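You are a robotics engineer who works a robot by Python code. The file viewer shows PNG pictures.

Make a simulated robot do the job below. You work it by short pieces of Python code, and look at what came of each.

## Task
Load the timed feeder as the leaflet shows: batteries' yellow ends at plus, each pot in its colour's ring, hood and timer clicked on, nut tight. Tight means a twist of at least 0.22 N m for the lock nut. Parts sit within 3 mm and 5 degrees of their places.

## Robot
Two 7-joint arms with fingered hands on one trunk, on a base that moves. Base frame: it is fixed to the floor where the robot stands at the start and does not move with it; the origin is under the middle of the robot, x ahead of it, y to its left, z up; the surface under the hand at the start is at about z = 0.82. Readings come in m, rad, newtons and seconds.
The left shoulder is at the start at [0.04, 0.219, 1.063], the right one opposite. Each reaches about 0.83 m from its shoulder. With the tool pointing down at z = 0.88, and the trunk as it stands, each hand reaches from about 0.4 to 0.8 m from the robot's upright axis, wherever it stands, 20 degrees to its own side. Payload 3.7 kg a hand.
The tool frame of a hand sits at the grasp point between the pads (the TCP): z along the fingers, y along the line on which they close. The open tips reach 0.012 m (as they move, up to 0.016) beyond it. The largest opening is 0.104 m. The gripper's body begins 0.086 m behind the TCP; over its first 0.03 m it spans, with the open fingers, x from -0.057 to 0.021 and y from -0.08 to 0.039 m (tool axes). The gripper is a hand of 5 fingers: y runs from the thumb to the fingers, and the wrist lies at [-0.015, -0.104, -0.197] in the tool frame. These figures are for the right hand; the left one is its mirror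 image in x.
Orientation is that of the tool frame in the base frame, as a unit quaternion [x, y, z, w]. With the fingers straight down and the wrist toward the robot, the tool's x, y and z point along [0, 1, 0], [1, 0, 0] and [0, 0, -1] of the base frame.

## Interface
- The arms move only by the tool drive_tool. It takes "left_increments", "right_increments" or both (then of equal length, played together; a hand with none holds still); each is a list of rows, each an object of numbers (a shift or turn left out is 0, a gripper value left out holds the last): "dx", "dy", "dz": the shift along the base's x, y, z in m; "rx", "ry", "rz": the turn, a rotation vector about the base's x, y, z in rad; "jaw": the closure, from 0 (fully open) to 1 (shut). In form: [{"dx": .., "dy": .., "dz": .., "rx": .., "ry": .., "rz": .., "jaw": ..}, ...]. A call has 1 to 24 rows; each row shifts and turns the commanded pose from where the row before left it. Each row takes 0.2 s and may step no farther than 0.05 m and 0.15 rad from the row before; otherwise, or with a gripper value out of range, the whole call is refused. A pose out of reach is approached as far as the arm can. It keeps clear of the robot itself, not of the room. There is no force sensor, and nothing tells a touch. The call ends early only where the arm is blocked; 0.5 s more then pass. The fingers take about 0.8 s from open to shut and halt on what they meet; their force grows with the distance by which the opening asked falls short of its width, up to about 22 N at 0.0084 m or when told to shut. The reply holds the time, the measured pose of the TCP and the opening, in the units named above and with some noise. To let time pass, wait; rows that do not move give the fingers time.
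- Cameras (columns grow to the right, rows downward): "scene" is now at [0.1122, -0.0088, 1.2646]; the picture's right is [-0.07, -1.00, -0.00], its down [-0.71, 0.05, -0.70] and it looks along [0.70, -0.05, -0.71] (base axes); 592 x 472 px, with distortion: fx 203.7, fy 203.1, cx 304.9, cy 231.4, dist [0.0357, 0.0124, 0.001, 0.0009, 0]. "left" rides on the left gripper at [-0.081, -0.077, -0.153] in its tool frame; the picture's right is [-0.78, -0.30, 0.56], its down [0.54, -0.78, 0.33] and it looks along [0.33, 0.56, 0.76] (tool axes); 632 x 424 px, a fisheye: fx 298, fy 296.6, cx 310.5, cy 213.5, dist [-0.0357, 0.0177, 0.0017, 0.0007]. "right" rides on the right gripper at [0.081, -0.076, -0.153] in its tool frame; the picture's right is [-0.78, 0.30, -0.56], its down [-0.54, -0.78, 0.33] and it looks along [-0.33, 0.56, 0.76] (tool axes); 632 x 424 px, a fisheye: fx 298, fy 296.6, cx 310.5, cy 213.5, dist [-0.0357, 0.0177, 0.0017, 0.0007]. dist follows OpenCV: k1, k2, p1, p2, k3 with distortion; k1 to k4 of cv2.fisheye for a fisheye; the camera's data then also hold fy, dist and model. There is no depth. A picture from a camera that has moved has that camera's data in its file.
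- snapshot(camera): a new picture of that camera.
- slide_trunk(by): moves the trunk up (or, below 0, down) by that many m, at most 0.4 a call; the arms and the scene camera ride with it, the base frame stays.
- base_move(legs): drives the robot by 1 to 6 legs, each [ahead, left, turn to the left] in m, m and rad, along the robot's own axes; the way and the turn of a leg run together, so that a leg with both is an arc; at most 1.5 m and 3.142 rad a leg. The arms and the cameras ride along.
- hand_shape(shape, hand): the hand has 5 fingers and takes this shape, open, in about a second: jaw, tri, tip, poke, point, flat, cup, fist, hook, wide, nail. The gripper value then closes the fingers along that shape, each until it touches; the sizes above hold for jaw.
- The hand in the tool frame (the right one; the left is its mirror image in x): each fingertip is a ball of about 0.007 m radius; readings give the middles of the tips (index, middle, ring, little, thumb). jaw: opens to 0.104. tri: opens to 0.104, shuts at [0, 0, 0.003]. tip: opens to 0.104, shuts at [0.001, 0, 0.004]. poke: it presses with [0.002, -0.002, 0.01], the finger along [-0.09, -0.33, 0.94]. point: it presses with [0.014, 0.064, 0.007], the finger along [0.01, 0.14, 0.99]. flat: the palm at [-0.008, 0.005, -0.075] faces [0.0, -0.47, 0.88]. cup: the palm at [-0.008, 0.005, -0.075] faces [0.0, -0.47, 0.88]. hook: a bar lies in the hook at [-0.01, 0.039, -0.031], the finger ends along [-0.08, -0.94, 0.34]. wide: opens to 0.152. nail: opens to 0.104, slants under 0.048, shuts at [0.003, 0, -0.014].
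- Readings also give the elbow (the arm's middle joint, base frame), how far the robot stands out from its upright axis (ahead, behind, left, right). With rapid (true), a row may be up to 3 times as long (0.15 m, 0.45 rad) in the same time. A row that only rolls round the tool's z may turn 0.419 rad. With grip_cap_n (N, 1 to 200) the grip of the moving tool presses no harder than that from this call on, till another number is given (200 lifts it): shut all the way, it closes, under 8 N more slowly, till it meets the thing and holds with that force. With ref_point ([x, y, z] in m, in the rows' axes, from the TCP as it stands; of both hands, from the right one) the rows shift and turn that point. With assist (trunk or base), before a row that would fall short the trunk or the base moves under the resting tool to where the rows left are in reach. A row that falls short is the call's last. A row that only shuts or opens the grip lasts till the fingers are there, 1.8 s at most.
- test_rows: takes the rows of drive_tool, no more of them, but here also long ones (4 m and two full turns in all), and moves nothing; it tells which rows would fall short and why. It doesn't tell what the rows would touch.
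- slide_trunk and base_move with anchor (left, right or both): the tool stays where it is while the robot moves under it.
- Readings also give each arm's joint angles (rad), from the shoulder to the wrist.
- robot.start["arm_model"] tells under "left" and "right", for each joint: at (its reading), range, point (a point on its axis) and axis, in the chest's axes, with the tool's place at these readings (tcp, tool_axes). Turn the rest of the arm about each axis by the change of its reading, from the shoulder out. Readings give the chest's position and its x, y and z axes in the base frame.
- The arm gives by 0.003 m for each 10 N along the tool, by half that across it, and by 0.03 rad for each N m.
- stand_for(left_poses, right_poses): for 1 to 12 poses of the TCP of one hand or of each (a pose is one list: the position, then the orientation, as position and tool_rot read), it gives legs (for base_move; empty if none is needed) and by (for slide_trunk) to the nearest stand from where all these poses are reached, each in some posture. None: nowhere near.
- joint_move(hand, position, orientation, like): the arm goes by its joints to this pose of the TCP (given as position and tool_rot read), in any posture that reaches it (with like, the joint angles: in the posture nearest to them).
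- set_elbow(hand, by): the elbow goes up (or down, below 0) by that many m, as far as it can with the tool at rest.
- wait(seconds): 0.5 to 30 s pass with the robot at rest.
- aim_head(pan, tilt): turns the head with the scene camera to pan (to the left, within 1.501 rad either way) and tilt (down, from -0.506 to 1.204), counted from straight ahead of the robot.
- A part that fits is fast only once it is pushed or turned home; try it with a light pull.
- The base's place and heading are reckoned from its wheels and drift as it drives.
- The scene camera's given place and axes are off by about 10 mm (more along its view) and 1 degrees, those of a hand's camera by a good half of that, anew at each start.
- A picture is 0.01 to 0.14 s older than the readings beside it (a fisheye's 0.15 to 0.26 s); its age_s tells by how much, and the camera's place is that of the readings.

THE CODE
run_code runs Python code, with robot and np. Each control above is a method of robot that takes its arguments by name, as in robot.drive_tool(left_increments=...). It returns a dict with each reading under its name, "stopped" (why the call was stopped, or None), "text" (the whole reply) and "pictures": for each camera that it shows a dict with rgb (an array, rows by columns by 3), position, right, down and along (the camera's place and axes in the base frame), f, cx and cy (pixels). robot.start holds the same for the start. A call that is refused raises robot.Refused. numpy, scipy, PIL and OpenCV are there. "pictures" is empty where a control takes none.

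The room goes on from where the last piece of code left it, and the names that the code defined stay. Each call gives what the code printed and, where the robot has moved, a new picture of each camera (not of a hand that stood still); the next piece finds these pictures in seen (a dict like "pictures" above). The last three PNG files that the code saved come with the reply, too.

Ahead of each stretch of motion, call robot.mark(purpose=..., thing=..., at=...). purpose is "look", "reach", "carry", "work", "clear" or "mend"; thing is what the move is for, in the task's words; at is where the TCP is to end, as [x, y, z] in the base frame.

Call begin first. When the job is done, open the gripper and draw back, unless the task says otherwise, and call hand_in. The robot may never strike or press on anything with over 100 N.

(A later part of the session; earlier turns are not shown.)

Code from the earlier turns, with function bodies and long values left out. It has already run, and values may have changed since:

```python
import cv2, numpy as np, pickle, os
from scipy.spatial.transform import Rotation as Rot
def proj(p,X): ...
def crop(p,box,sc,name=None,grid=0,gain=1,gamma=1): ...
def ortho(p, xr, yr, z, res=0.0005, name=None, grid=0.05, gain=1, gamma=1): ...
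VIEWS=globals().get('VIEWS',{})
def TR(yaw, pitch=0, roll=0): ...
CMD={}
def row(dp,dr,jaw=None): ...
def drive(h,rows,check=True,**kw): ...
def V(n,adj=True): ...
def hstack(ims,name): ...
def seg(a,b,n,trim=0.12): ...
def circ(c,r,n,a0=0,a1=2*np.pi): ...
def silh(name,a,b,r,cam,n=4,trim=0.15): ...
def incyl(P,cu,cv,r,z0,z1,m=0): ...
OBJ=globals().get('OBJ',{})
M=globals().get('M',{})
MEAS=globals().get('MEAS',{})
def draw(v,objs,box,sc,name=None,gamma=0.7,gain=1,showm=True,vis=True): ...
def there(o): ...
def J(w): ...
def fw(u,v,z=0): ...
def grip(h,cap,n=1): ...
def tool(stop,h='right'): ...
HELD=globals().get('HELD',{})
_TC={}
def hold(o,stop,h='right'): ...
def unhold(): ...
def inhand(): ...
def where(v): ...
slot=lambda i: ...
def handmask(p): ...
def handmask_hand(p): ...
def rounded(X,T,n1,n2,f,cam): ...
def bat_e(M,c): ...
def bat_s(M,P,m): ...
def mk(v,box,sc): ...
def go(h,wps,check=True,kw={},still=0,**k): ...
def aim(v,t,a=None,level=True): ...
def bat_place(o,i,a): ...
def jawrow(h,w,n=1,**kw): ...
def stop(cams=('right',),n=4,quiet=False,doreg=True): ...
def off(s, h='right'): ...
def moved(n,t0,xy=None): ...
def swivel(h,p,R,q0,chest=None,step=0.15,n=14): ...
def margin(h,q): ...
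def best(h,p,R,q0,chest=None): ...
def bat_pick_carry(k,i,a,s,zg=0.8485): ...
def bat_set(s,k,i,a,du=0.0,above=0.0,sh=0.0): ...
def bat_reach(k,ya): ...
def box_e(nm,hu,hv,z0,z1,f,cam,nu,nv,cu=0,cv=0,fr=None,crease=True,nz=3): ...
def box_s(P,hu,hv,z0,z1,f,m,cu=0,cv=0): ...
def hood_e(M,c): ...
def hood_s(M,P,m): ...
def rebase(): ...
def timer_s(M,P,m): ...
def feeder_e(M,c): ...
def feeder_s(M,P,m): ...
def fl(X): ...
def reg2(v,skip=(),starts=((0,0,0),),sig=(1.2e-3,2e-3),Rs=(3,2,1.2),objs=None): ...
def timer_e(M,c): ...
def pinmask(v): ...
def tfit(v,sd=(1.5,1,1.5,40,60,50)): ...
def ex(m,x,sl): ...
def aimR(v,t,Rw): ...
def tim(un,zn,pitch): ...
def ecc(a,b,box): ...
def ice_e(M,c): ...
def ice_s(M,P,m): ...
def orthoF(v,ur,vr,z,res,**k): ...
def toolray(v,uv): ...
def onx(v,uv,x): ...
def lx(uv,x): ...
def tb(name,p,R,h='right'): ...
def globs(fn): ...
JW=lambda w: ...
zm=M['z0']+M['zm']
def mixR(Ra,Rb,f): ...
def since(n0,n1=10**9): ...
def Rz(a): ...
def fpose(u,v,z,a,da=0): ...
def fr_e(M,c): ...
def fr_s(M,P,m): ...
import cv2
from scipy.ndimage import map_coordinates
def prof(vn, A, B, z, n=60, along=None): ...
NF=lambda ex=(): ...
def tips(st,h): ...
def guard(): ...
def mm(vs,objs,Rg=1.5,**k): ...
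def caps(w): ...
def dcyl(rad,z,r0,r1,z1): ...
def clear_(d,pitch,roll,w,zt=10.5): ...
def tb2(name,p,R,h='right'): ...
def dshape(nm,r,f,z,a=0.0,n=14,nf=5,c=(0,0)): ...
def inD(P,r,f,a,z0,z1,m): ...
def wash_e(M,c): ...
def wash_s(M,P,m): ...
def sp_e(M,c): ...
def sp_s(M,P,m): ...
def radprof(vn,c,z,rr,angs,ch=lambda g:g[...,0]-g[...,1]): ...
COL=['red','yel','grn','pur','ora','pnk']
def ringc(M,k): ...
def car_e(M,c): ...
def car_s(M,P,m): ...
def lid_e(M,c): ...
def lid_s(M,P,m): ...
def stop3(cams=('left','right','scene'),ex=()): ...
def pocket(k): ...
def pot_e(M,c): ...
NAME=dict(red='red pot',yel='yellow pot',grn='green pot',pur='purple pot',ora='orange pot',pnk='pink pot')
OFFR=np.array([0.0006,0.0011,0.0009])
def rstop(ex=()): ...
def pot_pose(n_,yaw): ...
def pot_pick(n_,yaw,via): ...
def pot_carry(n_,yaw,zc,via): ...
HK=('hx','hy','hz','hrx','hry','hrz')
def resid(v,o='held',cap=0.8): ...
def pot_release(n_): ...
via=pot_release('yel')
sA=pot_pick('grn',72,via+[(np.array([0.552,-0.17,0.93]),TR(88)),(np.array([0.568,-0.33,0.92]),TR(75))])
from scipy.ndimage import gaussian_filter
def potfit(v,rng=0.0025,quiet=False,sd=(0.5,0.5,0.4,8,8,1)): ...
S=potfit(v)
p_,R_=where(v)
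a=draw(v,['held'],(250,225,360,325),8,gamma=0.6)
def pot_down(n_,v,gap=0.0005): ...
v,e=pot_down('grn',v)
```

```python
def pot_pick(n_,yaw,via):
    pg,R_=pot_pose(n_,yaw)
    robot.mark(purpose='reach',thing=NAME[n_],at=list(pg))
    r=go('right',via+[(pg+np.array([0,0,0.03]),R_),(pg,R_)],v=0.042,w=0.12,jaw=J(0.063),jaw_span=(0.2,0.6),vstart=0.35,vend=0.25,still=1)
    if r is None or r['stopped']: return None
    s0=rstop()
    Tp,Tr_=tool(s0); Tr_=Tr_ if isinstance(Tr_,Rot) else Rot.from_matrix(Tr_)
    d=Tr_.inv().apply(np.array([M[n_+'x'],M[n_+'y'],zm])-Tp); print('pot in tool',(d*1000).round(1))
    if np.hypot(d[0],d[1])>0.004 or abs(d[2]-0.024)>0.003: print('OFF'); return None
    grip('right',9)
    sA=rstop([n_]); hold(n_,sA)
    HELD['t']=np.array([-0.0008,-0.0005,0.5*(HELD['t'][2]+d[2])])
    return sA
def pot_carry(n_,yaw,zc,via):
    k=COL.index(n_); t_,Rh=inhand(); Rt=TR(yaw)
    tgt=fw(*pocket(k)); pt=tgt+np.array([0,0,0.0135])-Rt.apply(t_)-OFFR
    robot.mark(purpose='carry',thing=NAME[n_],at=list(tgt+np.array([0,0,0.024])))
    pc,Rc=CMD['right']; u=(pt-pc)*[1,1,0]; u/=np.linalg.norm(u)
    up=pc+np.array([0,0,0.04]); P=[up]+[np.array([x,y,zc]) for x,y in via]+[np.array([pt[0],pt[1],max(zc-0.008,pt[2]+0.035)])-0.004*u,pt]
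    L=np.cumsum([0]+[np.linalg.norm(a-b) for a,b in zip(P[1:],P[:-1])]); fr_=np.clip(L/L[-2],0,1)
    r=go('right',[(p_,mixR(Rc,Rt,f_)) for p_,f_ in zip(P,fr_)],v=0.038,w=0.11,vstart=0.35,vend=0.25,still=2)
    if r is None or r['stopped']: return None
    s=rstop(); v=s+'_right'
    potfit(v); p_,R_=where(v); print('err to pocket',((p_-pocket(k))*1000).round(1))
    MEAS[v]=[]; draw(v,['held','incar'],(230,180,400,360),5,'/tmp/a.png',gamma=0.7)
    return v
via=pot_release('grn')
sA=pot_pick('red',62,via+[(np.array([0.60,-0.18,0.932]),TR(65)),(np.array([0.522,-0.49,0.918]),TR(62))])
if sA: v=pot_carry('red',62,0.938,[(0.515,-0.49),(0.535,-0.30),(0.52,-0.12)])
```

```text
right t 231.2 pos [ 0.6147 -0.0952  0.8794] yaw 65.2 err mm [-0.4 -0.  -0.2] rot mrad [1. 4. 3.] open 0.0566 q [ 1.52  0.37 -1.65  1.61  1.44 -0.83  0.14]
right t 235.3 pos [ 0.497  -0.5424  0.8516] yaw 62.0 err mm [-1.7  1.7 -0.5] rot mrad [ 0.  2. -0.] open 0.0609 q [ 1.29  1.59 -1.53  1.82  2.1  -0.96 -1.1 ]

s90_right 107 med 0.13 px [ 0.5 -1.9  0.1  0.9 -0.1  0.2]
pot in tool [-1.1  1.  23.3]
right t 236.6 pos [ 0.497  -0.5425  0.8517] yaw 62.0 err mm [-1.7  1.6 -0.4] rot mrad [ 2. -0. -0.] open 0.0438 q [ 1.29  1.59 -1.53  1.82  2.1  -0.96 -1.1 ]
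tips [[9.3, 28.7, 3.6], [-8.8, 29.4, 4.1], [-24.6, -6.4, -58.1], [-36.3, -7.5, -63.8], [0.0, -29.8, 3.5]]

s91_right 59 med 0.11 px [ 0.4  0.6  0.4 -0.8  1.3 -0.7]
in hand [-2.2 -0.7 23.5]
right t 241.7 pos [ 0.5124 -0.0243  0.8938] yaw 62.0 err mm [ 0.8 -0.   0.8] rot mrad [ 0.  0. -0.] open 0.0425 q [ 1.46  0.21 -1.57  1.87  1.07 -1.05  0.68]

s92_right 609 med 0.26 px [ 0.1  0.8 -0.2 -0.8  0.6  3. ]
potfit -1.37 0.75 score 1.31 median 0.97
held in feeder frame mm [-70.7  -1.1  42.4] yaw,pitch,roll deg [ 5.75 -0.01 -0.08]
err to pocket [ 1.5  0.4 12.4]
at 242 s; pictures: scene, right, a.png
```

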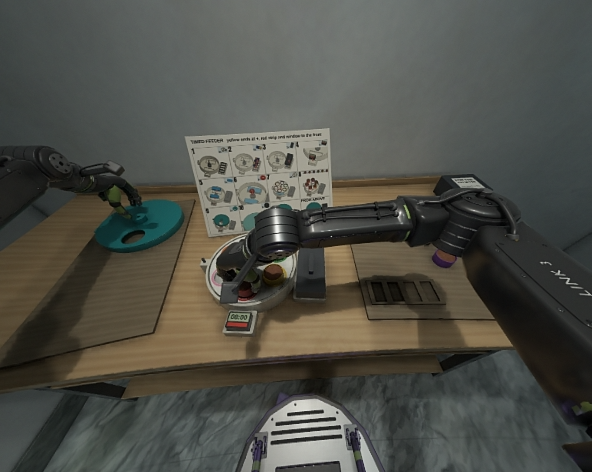

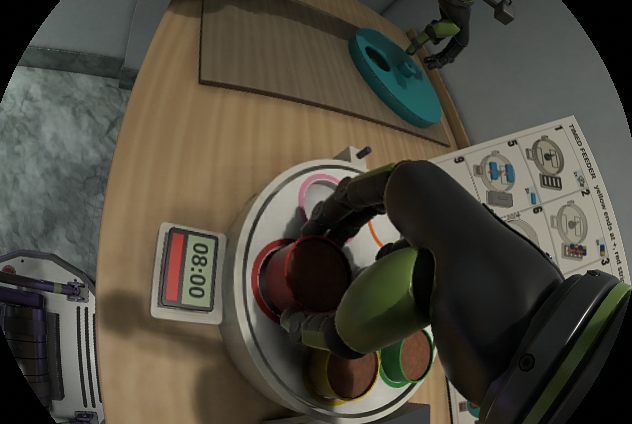

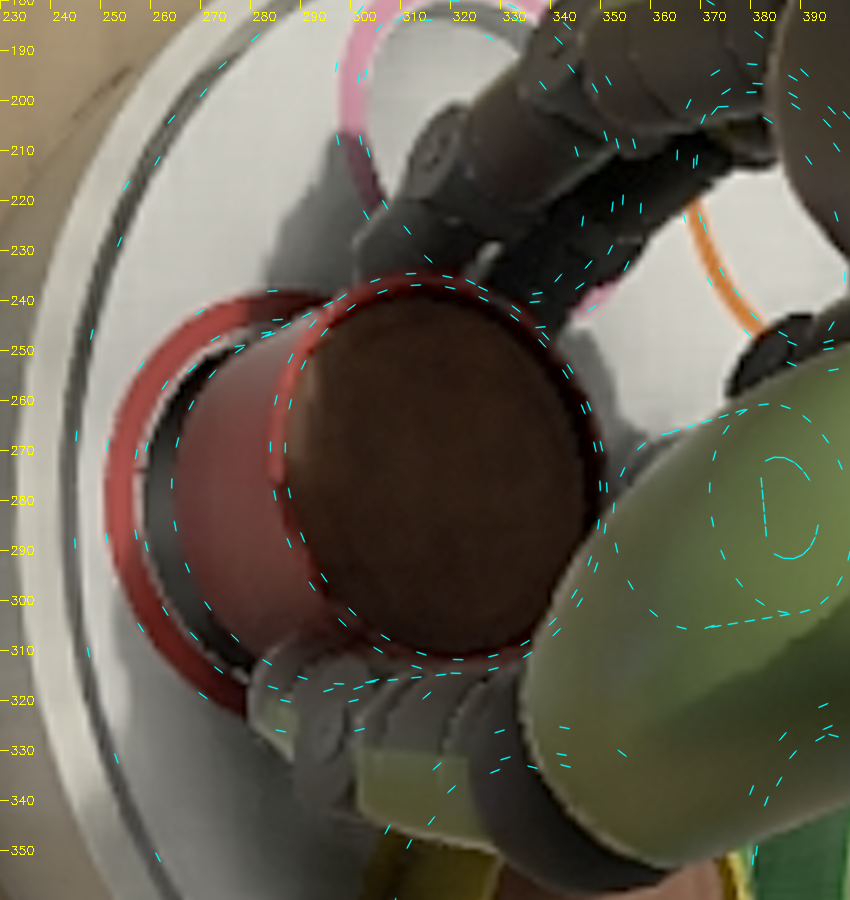

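```python
v,e=pot_down('red',v)
```

```text
held in feeder frame mm [-70.7  -1.1  42.4] yaw,pitch,roll deg [ 5.75 -0.01 -0.08]
corr [ -1.6  -0.3 -12.4]
right t 243.4 pos [ 0.5104 -0.0232  0.8797] yaw 62.0 err mm [ 0.4  1.3 -1.3] rot mrad [ 0.  0. -0.] open 0.0427 q [ 1.43  0.21 -1.59  1.87  1.03 -1.04  0.68]

s93_right 594 med 0.24 px [-0.7 -0.8  0.8  0.5  3.5  1.9]
potfit -0.25 0.0 score 1.16 median 1.03
held in feeder frame mm [-72.9  -2.2  30.3] yaw,pitch,roll deg [ 5.7   0.1  -0.01]
err to pocket [-0.6 -0.7  0.3]
at 243 s; pictures: scene, right, a.png
```

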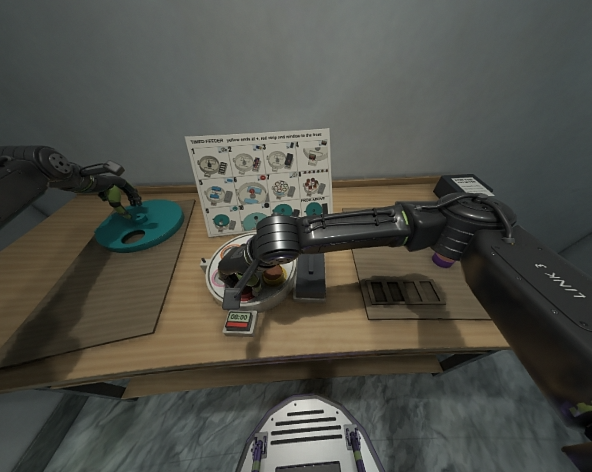

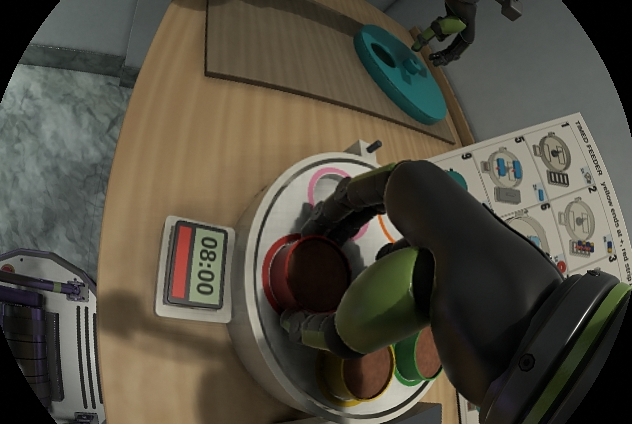

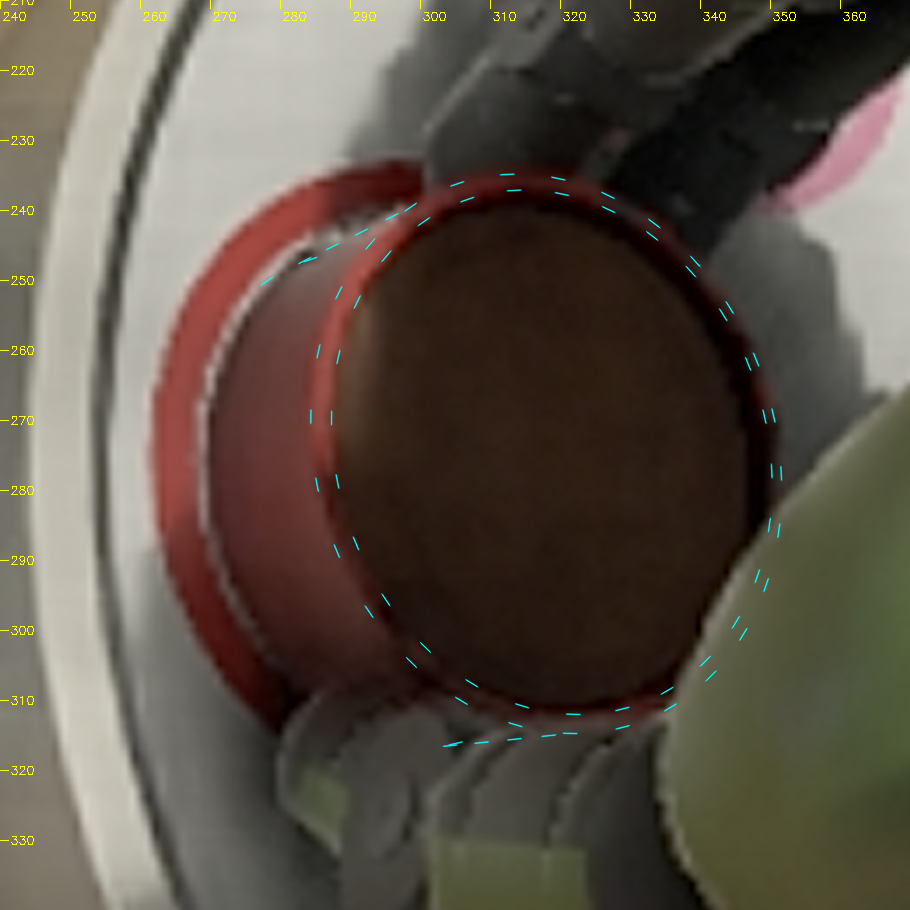

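```python
via=pot_release('red')
sA=pot_pick('pur',50,via+[(np.array([0.522,-0.12,0.935]),TR(62)),(np.array([0.578,-0.50,0.918]),TR(51))])
if sA: v=pot_carry('pur',50,0.938,[(0.598,-0.50),(0.648,-0.13)])
```

```text
right t 244.9 pos [ 0.5104 -0.0233  0.8797] yaw 62.0 err mm [ 0.4  1.2 -0.6] rot mrad [ 0.  0. -0.] open 0.0574 q [ 1.43  0.21 -1.59  1.87  1.04 -1.04  0.68]
right t 249.3 pos [ 0.5876 -0.5586  0.8526] yaw 50.3 err mm [-0.   0.7  0.5] rot mrad [3. 3. 5.] open 0.0622 q [ 1.16  1.37 -1.34  1.54  2.   -0.94 -0.91]

s94_right 66 med 0.16 px [-0.4 -0.7 -0.2 -0.1  0.6  1. ]
pot in tool [ 0.1  0.1 23.3]
right t 251.0 pos [ 0.5878 -0.5581  0.8527] yaw 50.3 err mm [0.2 1.2 0.6] rot mrad [3. 3. 5.] open 0.0426 q [ 1.16  1.37 -1.34  1.54  2.   -0.94 -0.91]
tips [[8.8, 27.6, 4.1], [-9.1, 27.7, 3.4], [-24.4, -7.2, -61.0], [-35.8, -8.1, -67.0], [-0.7, -30.3, 3.1]]

s95_right 12 med 0.21 px [-0.4 -0.  -0.4  0.1  0.8 -0.2]
in hand [-0.4 -0.8 23.2]
right t 256.2 pos [ 0.656  -0.0346  0.893 ] yaw 50.3 err mm [0.6 0.8 0.2] rot mrad [1. 4. 5.] open 0.0415 q [ 1.44  0.14 -1.48  1.38  1.19 -1.01  0.42]

s96_right 622 med 0.28 px [ 0.4 -0.5 -0.9  2.   3.6  0.1]
potfit -0.62 0.13 score 1.32 median 1.01
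held in feeder frame mm [72.2  0.4 41.9] yaw,pitch,roll deg [5.55 0.19 0.02]
err to pocket [ 0.5 -1.  12. ]
at 256 s; pictures: scene, right, a.png
```

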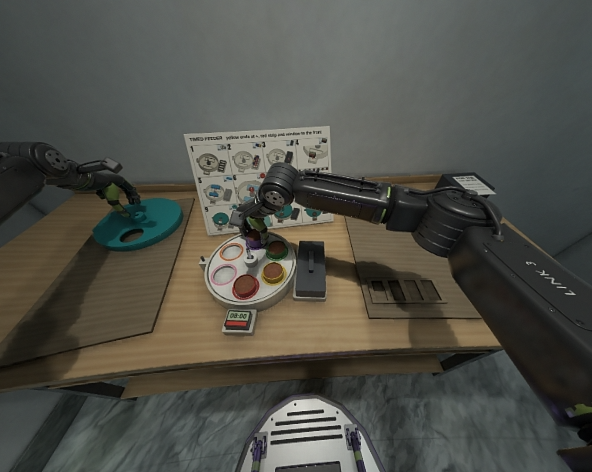

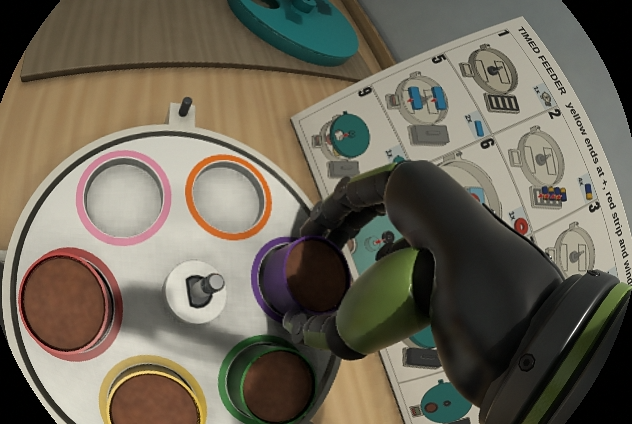

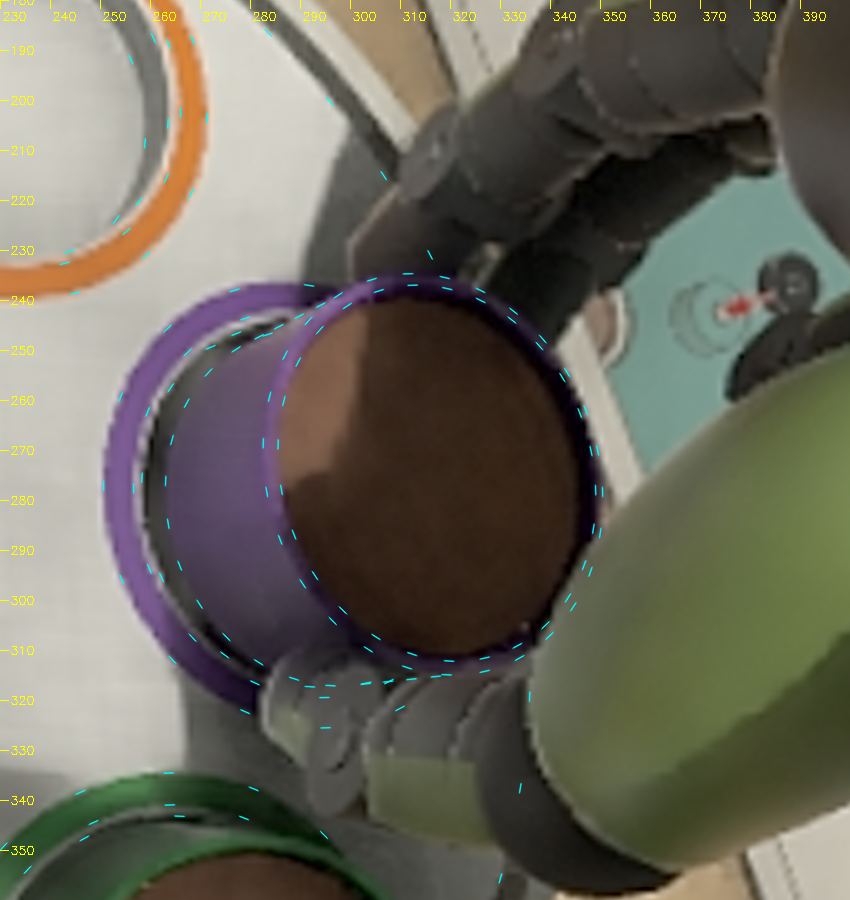

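```python
v,e=pot_down('pur',v)
```

```text
held in feeder frame mm [72.2  0.4 41.9] yaw,pitch,roll deg [5.55 0.19 0.02]
corr [ -0.4   1.  -12. ]
right t 257.7 pos [ 0.6552 -0.0347  0.8813] yaw 50.3 err mm [ 0.3 -0.3 -0.1] rot mrad [3. 3. 5.] open 0.0416 q [ 1.42  0.14 -1.49  1.38  1.17 -0.99  0.42]

s97_right 590 med 0.29 px [-0.1 -0.2 -0.   0.3  1.9  4.9]
potfit 0.38 -0.25 score 1.13 median 0.98
held in feeder frame mm [70.6  0.9 31.2] yaw,pitch,roll deg [ 5.83  0.06 -0.01]
err to pocket [-1.1 -0.4  1.2]
at 258 s; pictures: scene, right, a.png
```

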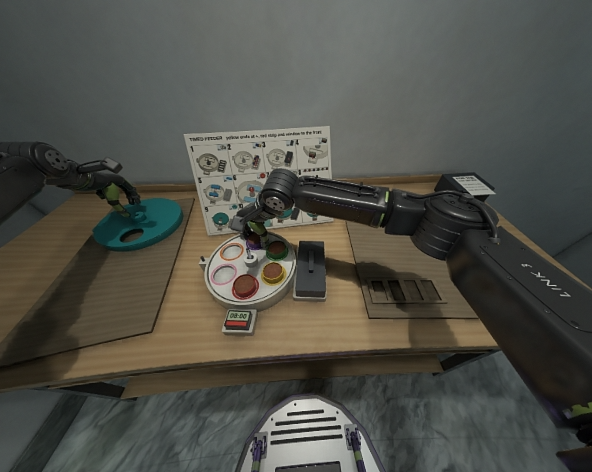

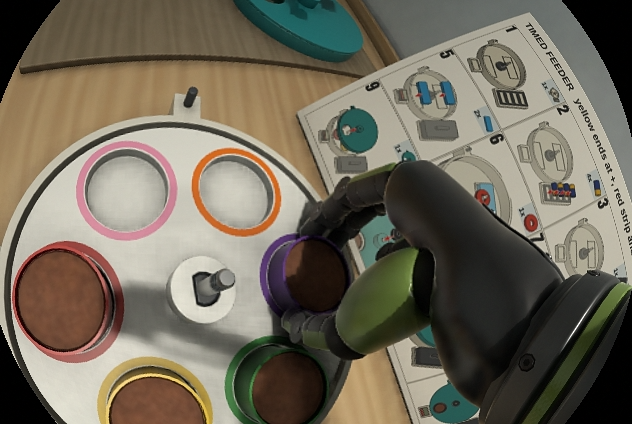

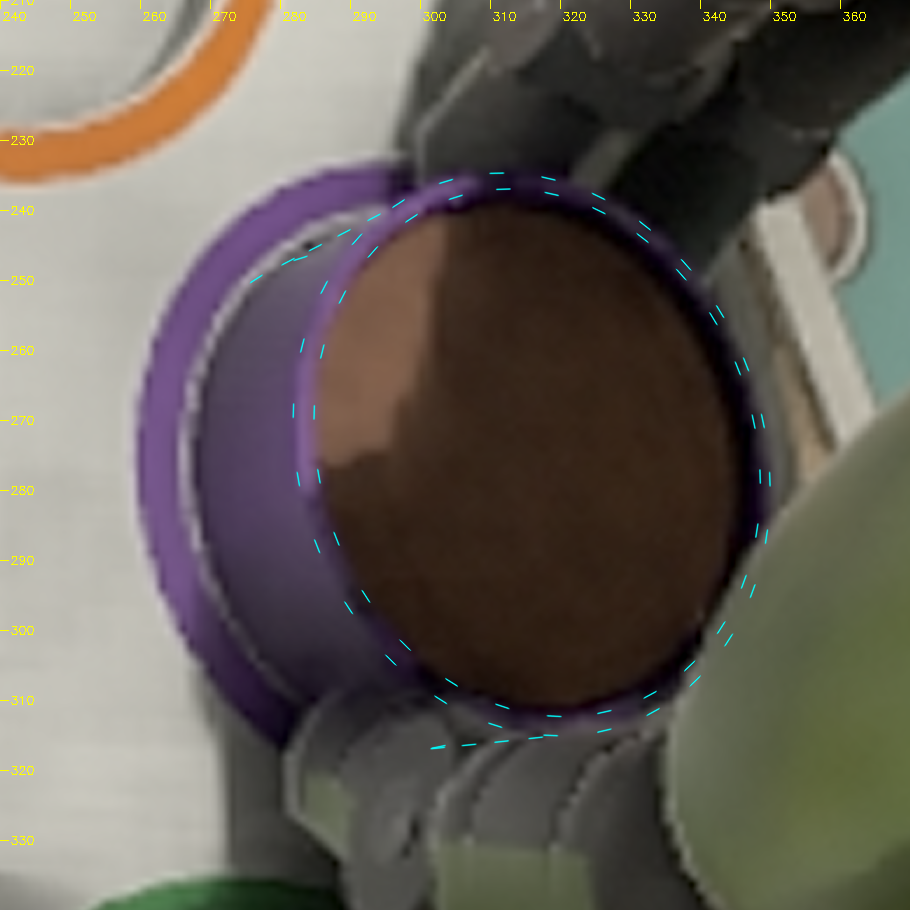

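```python
via=pot_release('pur')
sA=pot_pick('ora',52,via+[(np.array([0.657,-0.13,0.935]),TR(50)),(np.array([0.662,-0.55,0.92]),TR(52))])
if sA:
    crop(V(sA+'_right'),(160,120,400,340),4,'/tmp/b.png')
    v=pot_carry('ora',70,0.962,[(0.66,-0.53),(0.635,-0.12)])
```

```text
right t 259.2 pos [ 0.6553 -0.0353  0.8805] yaw 50.3 err mm [ 0.4 -0.9 -0.2] rot mrad [1. 4. 5.] open 0.0573 q [ 1.42  0.14 -1.49  1.38  1.17 -0.99  0.42]
right t 263.9 pos [ 0.6623 -0.6083  0.8527] yaw 52.2 err mm [ 0.1 -1.3  0.6] rot mrad [ 1. -3.  3.] open 0.0626 q [ 1.19  1.09 -1.18  1.    1.99 -1.21 -1.16]

s98_right 71 med 0.27 px [ 0.1 -0.1 -0.4  0.8  0.5 -0.2]
pot in tool [ 0.6  1.  23.5]
right t 265.4 pos [ 0.6623 -0.6082  0.8525] yaw 52.3 err mm [ 0.1 -1.2  0.4] rot mrad [ 1. -3.  5.] open 0.0439 q [ 1.19  1.09 -1.18  1.    1.99 -1.21 -1.16]
tips [[7.7, 28.0, 3.9], [-9.0, 27.7, 2.7], [-25.4, -7.4, -60.1], [-36.2, -7.6, -66.8], [0.0, -31.2, 3.1]]

s99_right 7 med 0.14 px [-0.1  0.4 -0.4  0.3  0.2  0.4]
in hand [ 0.1  0.6 23.3]
right t 271.0 pos [0.6246 0.0301 0.8929] yaw 70.4 err mm [ 0.6  0.7 -0.1] rot mrad [-0.  0.  7.] open 0.0429 q [ 1.43 -0.03 -1.46  1.2   1.4  -0.97 -0.02]

s100_right 605 med 0.23 px [-0.3  0.3  0.6  0.8  3.4  0.2]
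potfit 1.0 0.0 score 1.37 median 1.02
held in feeder frame mm [33.  63.9 42.4] yaw,pitch,roll deg [23.65  0.35  0.05]
err to pocket [-1.5  0.9 12.5]
at 271 s; pictures: scene, right, b.png, a.png
```

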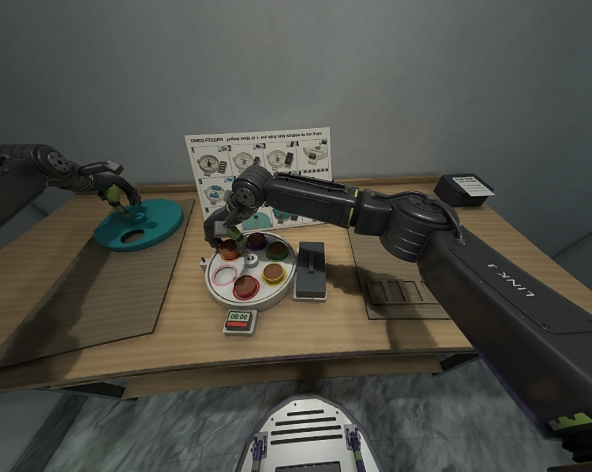

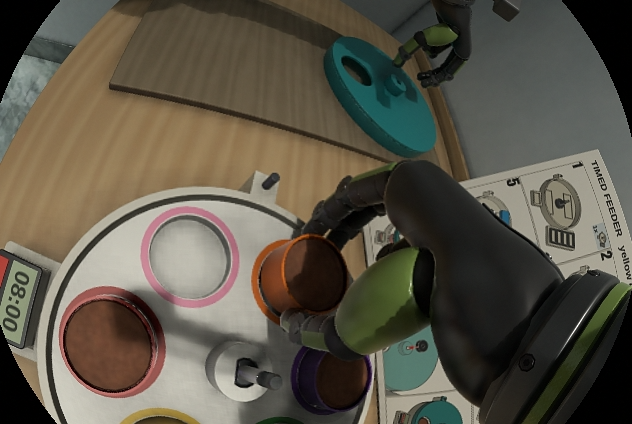

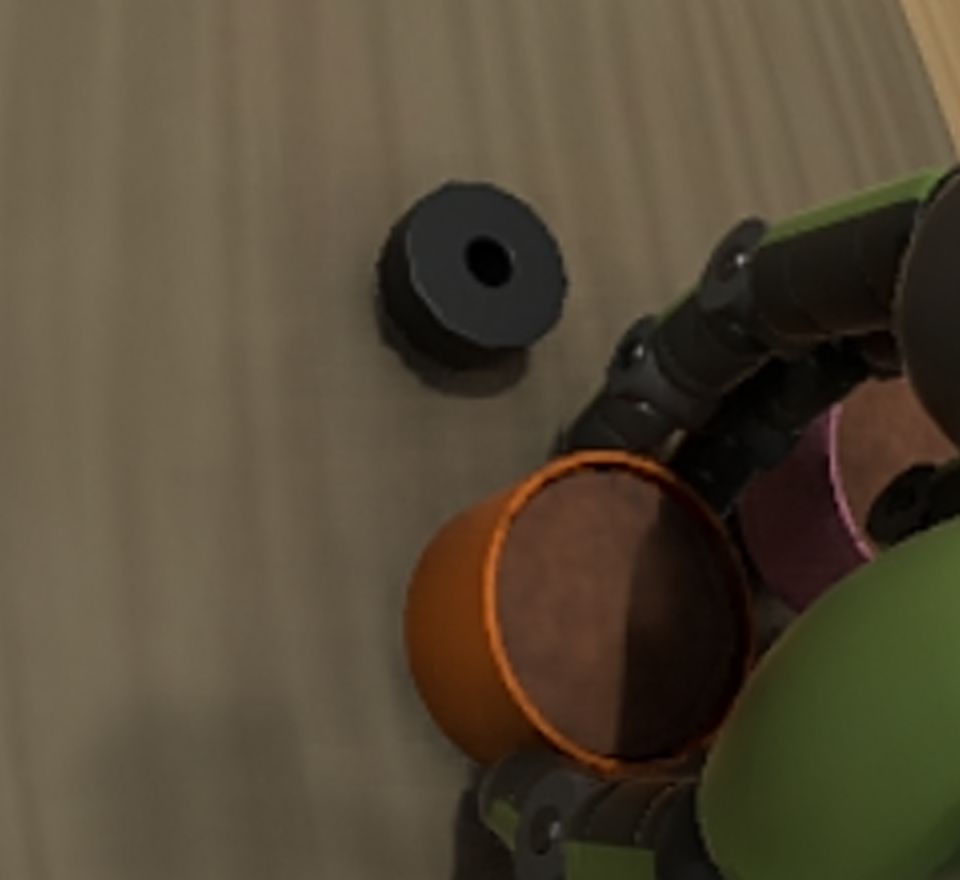

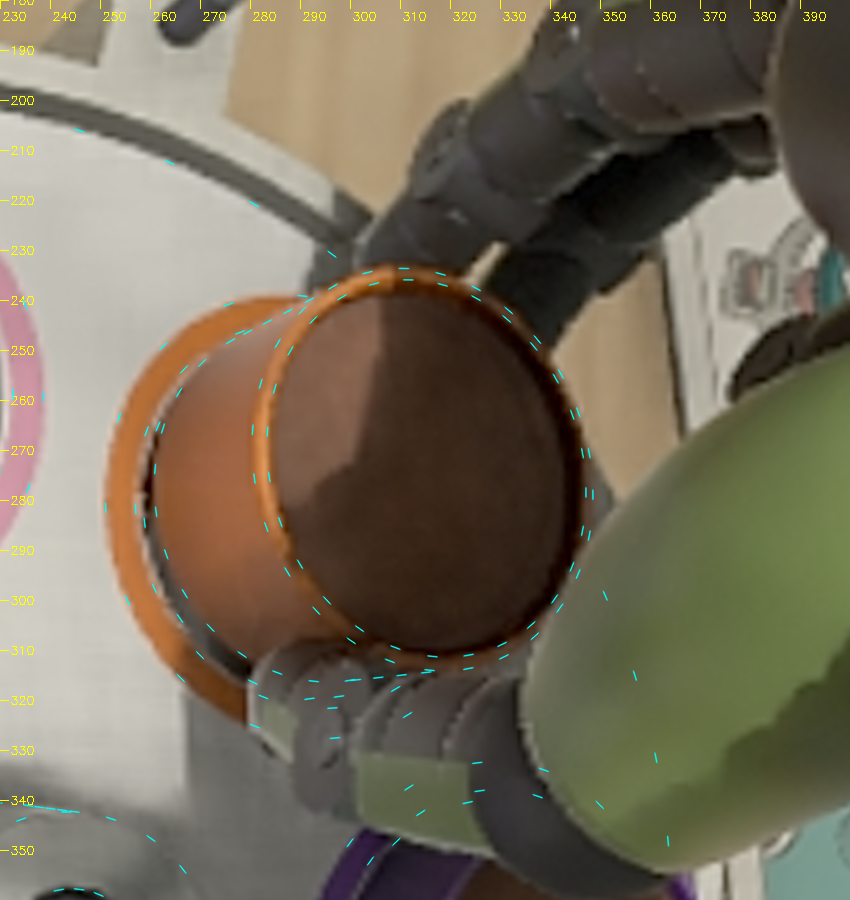

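```python
v,e=pot_down('ora',v)
```

```text
held in feeder frame mm [33.  63.9 42.4] yaw,pitch,roll deg [23.65  0.35  0.05]
corr [  1.4  -1.1 -12.5]
right t 272.7 pos [0.6253 0.0282 0.8824] yaw 70.4 err mm [-0.2 -0.2  1.4] rot mrad [ 2. -0.  7.] open 0.0429 q [ 1.4  -0.02 -1.47  1.2   1.39 -0.96 -0.02]

s101_right 586 med 0.28 px [ 0.6  0.7  0.1 -0.2  4.   1.1]
potfit 0.0 0.13 score 1.26 median 1.07
held in feeder frame mm [34.  61.8 31.1] yaw,pitch,roll deg [23.67  0.34  0.07]
err to pocket [-0.5 -1.2  1.1]
at 273 s; pictures: scene, right, a.png
```

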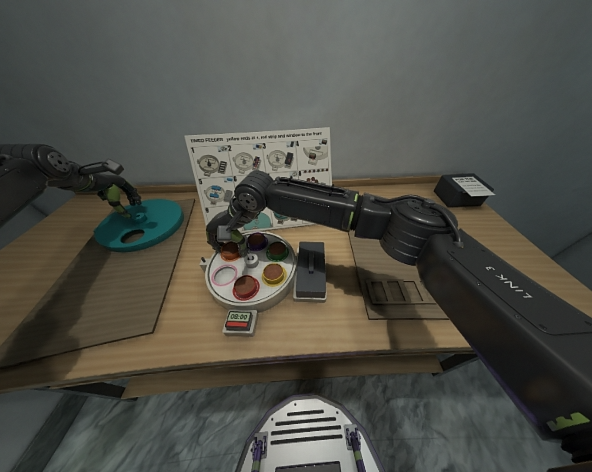

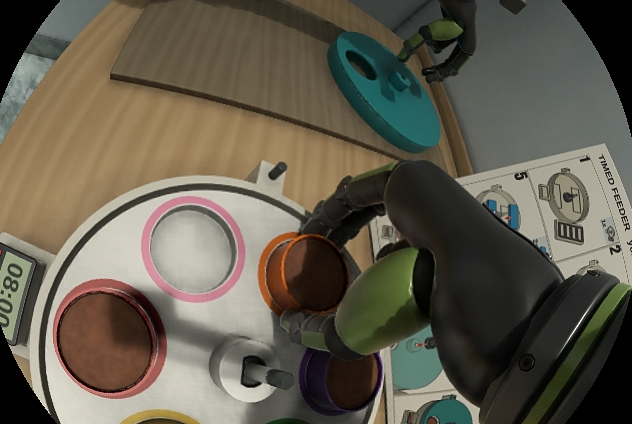

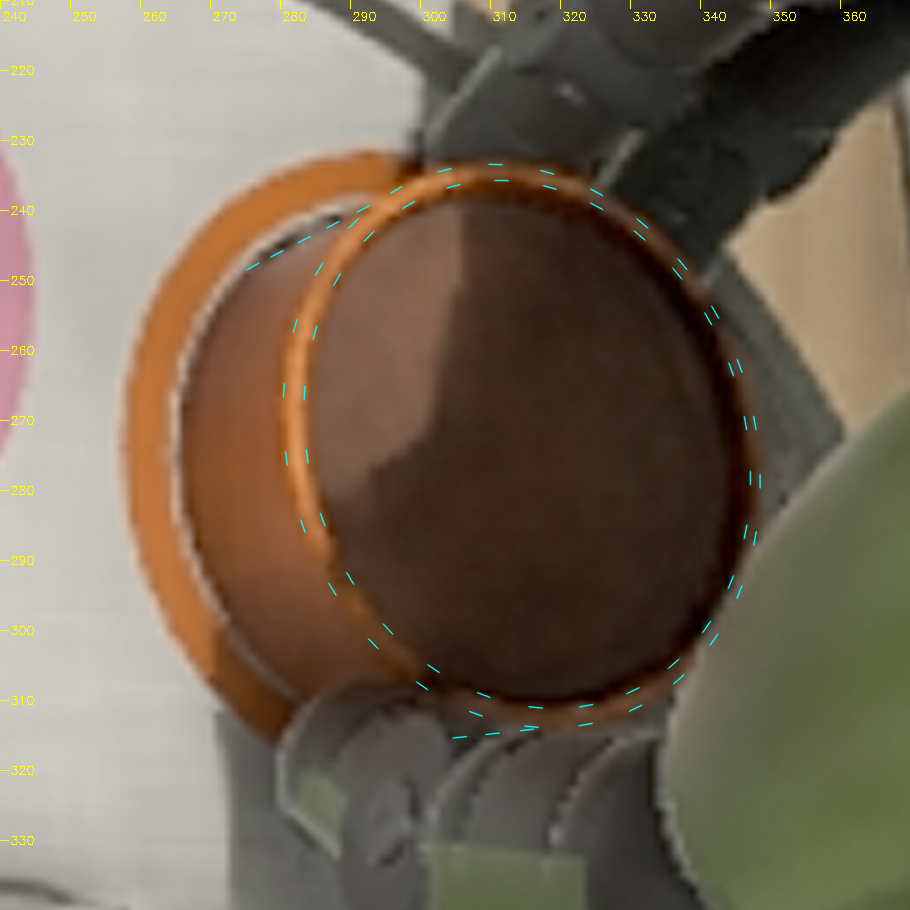

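```python
via=pot_release('ora'); pc,Rc=CMD['right']
via=[(pc+np.array([0,0,0.06]),Rc),(np.array([0.632,-0.03,0.958]),TR(66)),(np.array([0.648,-0.16,0.953]),TR(57)),(np.array([0.725,-0.54,0.92]),TR(32))]
sA=pot_pick('pnk',30,via)
if sA:
    crop(V(sA+'_right'),(100,100,400,400),3,'/tmp/b.png')
    v=pot_carry('pnk',58,0.962,[(0.715,-0.52),(0.585,-0.10)])
```

```text
right t 274.2 pos [0.6271 0.0295 0.8807] yaw 70.4 err mm [1.6 1.1 0.4] rot mrad [-0.  0.  7.] open 0.0568 q [ 1.4  -0.02 -1.47  1.2   1.39 -0.96 -0.03]
right t 279.5 pos [ 0.7396 -0.594   0.8534] yaw 30.5 err mm [1.5 1.2 1.3] rot mrad [ 2. -4.  9.] open 0.0617 q [ 1.26  0.93 -1.22  0.86  1.79 -1.02 -0.76]

s102_right 42 med 0.36 px [-0.4 -0.1 -0.3 -0.5  0.6 -0.2]
pot in tool [-0.1 -1.1 24.2]
right t 281.0 pos [ 0.7395 -0.5944  0.8532] yaw 30.4 err mm [1.4 0.8 1.1] rot mrad [ 1. -5.  7.] open 0.0439 q [ 1.26  0.93 -1.22  0.86  1.79 -1.01 -0.76]
tips [[8.8, 26.8, 3.7], [-9.3, 27.7, 2.6], [-24.8, -6.7, -59.9], [-35.4, -7.8, -65.7], [-0.3, -30.9, 3.6]]

in hand [ 0.3 -1.5 24.3]
right t 286.9 pos [0.5526 0.0358 0.8934] yaw 58.2 err mm [ 0.2  0.7 -0.4] rot mrad [4. 1. 4.] open 0.0429 q [ 1.45  0.02 -1.54  1.57  1.09 -1.04  0.63]

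s104_right 655 med 0.28 px [ 0.2 -0.   0.2 -0.4  3.6  1. ]
potfit -0.37 0.13 score 1.41 median 1.05
held in feeder frame mm [-37.8  61.   42.9] yaw,pitch,roll deg [33.48  0.4   0.27]
err to pocket [-0.3 -0.5 12.9]
at 287 s; pictures: scene, right, b.png, a.png
```

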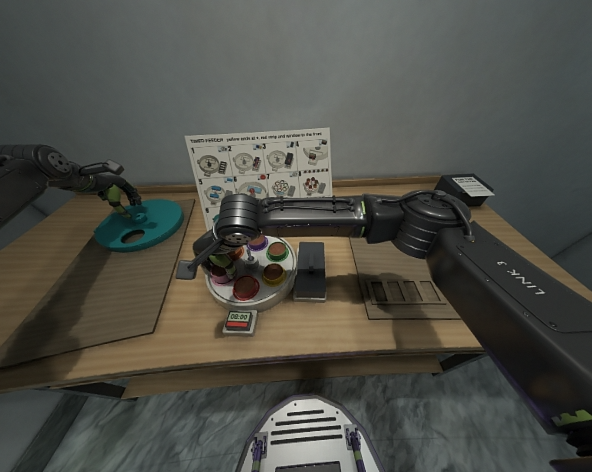

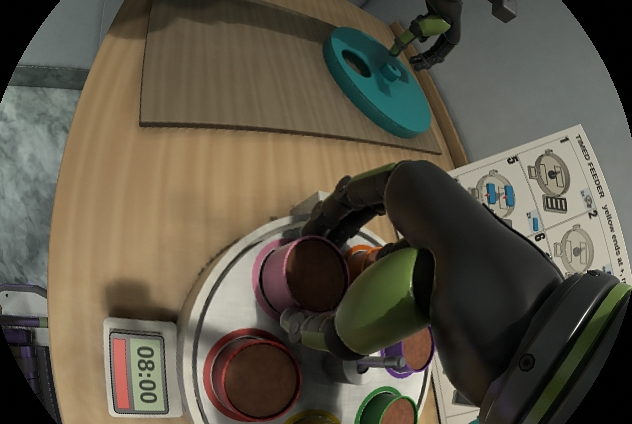

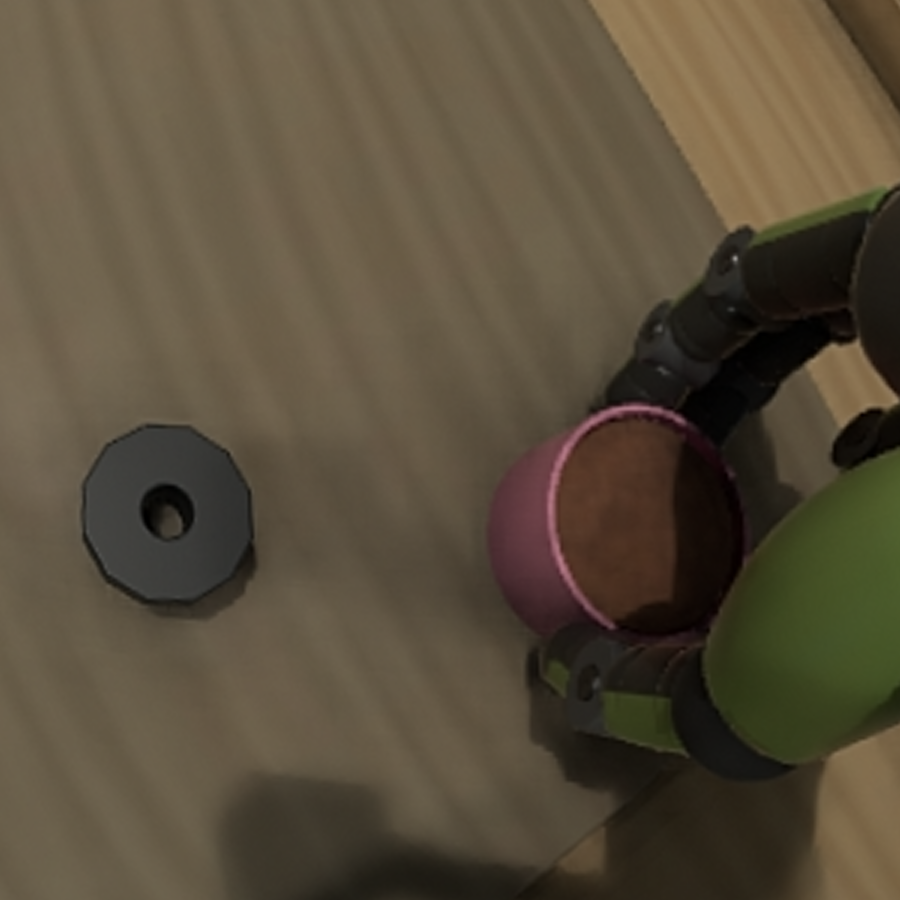

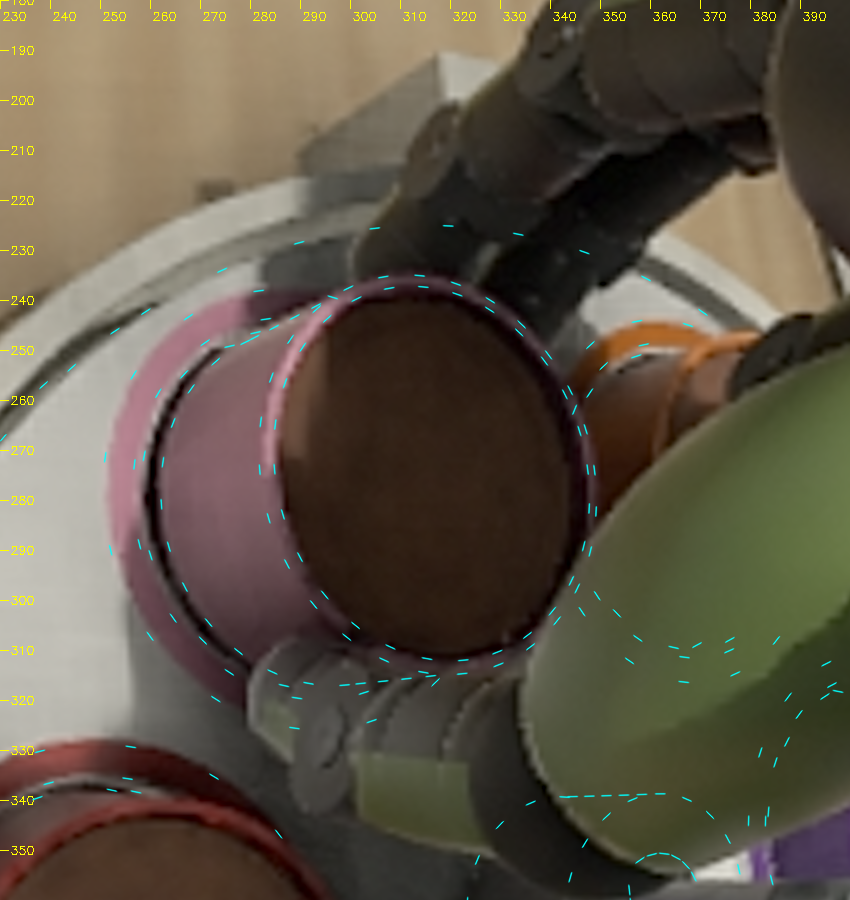

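```python
v,e=pot_down('pnk',v)
```

```text
held in feeder frame mm [-37.8  61.   42.9] yaw,pitch,roll deg [33.48  0.4   0.27]
corr [  0.4   0.5 -12.9]
right t 288.6 pos [0.551  0.0362 0.8826] yaw 58.2 err mm [-1.8  0.6  1.2] rot mrad [4. 1. 4.] open 0.0437 q [ 1.43  0.02 -1.56  1.56  1.07 -1.03  0.63]

s105_right 588 med 0.30 px [ 1.4 -0.3  0.2  0.6  5.2  0.3]
potfit -0.12 -0.37 score 1.28 median 1.04
held in feeder frame mm [-38.2  61.2  31.2] yaw,pitch,roll deg [33.4   0.51  0.33]
err to pocket [-0.7 -0.4  1.2]
at 289 s; pictures: scene, right, a.png
```

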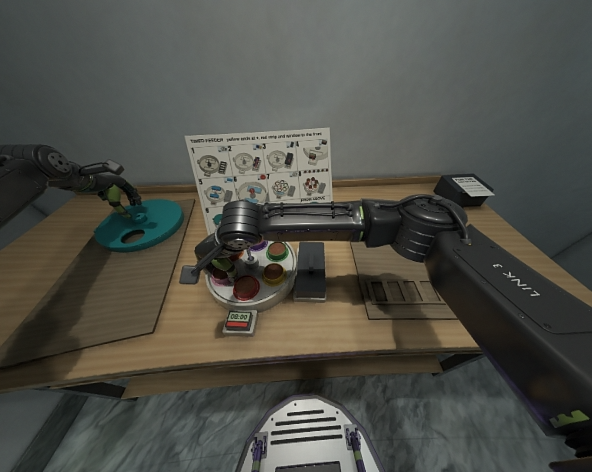

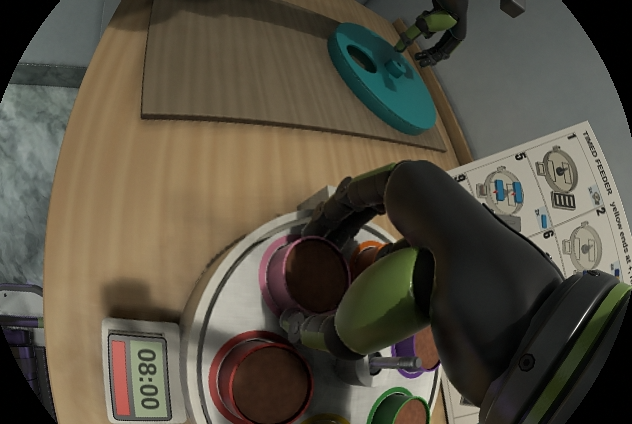

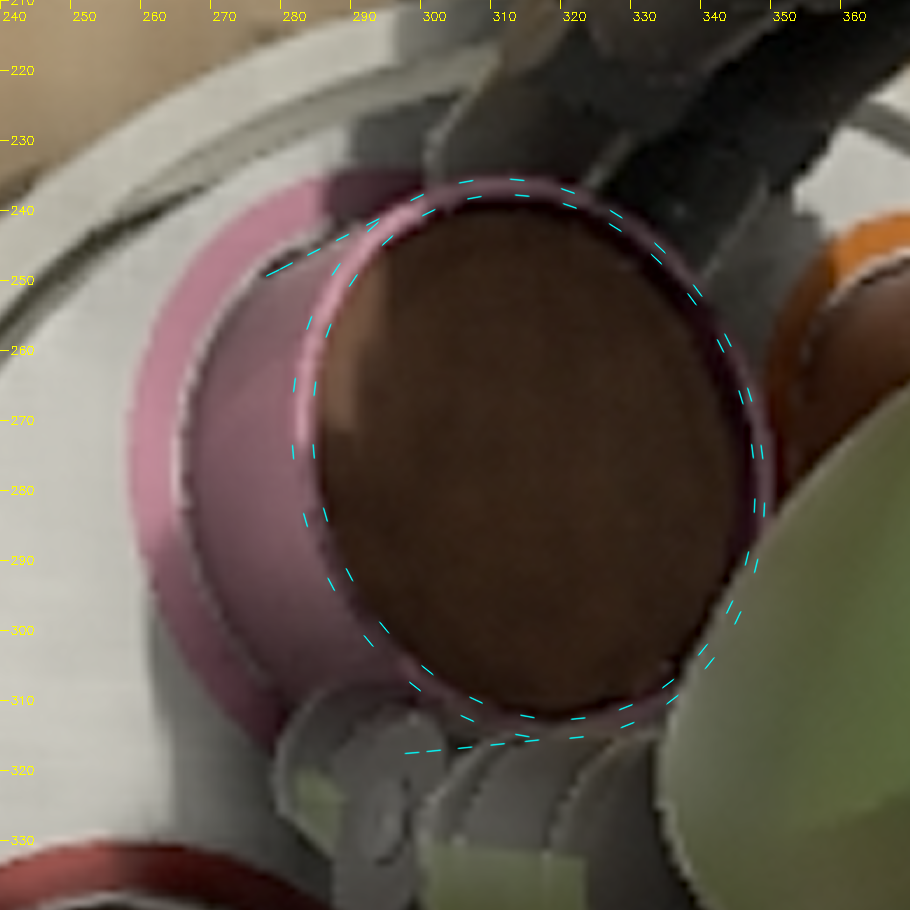

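```python
M.update(Nx=0.6596,Ny=-0.5445,Na=0.0,Nr=0.0162,Nh=0.016,Nq=0.0045)
def nut_e(M,c):
    E={'h':circ((0,0,M['Nh']),M['Nq'],12)}
    Rv=M['Nr']/np.cos(np.pi/12); P=[Rv*np.array([np.cos(a),np.sin(a),0]) for a in (np.arange(13)-0.5)*np.pi/6]
    for k in range(12):
        E['t%d'%k]=seg(P[k]+[0,0,M['Nh']],P[k+1]+[0,0,M['Nh']],4,0.18); E['b%d'%k]=seg(P[k],P[k+1],4,0.18)
        f=lambda j:(np.array([np.cos(j*np.pi/6),np.sin(j*np.pi/6)])@(c[:2]-P[k][:2]))>0
        if f(k)!=f(k-1): E['v%d'%k]=seg(P[k],P[k]+[0,0,M['Nh']],4,0.2)
    return E
def nut_s(M,P,m): return incyl(P,0,0,M['Nr'],0,M['Nh'],m)&~incyl(P,0,0,M['Nq'],-1,1,-m)
OBJ['nut']=dict(pose=lambda M,v:(np.array([M['Nx'],M['Ny'],M['z0']+M['zm']]),Rz(M['Na'])),edges=nut_e,solid=nut_s,views=there('nut'))
vn=['s102_right','s98_right','s47_right','s48_right','s50_right','s28_right','s94_right']
ims=[ortho(V(v_),(0.636,0.684),(-0.5685,-0.5205),zm+0.016,0.00012,grid=0.01,gamma=0.5)[:400,:400] for v_ in vn[:3]]
hstack(ims,'/tmp/a.png')
for y in (145,135,120,90,60,30,0,-15,-30,-45): tb2('S %d'%y,fw(0,0,0.10),TR(y))
for y in (90,75,60): tb2('N %d'%y,(0.66,-0.5445,0.844),TR(y))
print(np.round(robot.start['arm_model']['right']['range'],2).tolist())
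```

```text
S 145 ('margin 0.23 (j2)', [1.56, -0.17, -1.55, 0.72, 2.19, -1.62, -1.62], 'elbow z 1.123', array([1.06, 1.18]))
S 135 ('margin 0.32 (j2)', [1.55, -0.08, -1.54, 0.88, 2.18, -1.48, -1.43], 'elbow z 1.121', array([1.02, 1.19]))
S 120 ('margin 0.44 (j2)', [1.55, 0.04, -1.54, 1.09, 2.12, -1.28, -1.13], 'elbow z 1.120', array([0.99, 1.2 ]))
S 90 ('margin 0.59 (j2)', [1.59, 0.19, -1.6, 1.42, 1.84, -0.94, -0.42], 'elbow z 1.132', array([0.94, 1.25]))
S 60 ('margin 0.62 (j2)', [1.57, 0.22, -1.58, 1.64, 1.3, -0.97, 0.46], 'elbow z 1.126', array([0.92, 1.31]))
S 30 ('margin 0.54 (j2)', [1.59, 0.13, -1.59, 1.72, 1.0, -1.26, 1.17], 'elbow z 1.130', array([0.91, 1.34]))
S 0 ('margin 0.38 (j2)', [1.57, -0.02, -1.57, 1.64, 0.93, -1.62, 1.64], 'elbow z 1.125', array([0.99, 1.32]))
S -15 ('margin 0.28 (j2)', [1.69, -0.12, -1.69, 1.54, 1.09, -1.66, 1.92], 'elbow z 1.160', array([1.06, 1.3 ]))
S -30 ('margin 0.19 (j2)', [1.72, -0.21, -1.73, 1.41, 1.2, -1.75, 2.11], 'elbow z 1.168', array([1.11, 1.25]))
S -45 ('margin 0.11 (j2)', [1.68, -0.29, -1.7, 1.25, 1.23, -1.88, 2.26], 'elbow z 1.155', array([1.14, 1.21]))
N 90 ('margin 0.50 (j5)', [1.47, 0.84, -1.75, 0.71, 2.36, -1.49, -1.81], 'elbow z 1.100', array([1.  , 1.13]))
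N 75 ('margin 0.67 (j6)', [1.32, 0.98, -1.42, 0.94, 2.14, -1.34, -1.47], 'elbow z 1.080', array([0.97, 1.15]))
N 60 ('margin 0.83 (j6)', [1.18, 1.07, -1.22, 1.13, 1.99, -1.18, -1.15], 'elbow z 1.067', array([0.95, 1.16]))
[[-1.15, 2.97], [-0.4, 2.57], [-2.57, 2.57], [0.03, 2.51], [-2.86, 2.86], [-2.01, 2.01], [-3.0, 3.0]]
at 289 s; pictures: a.png
```

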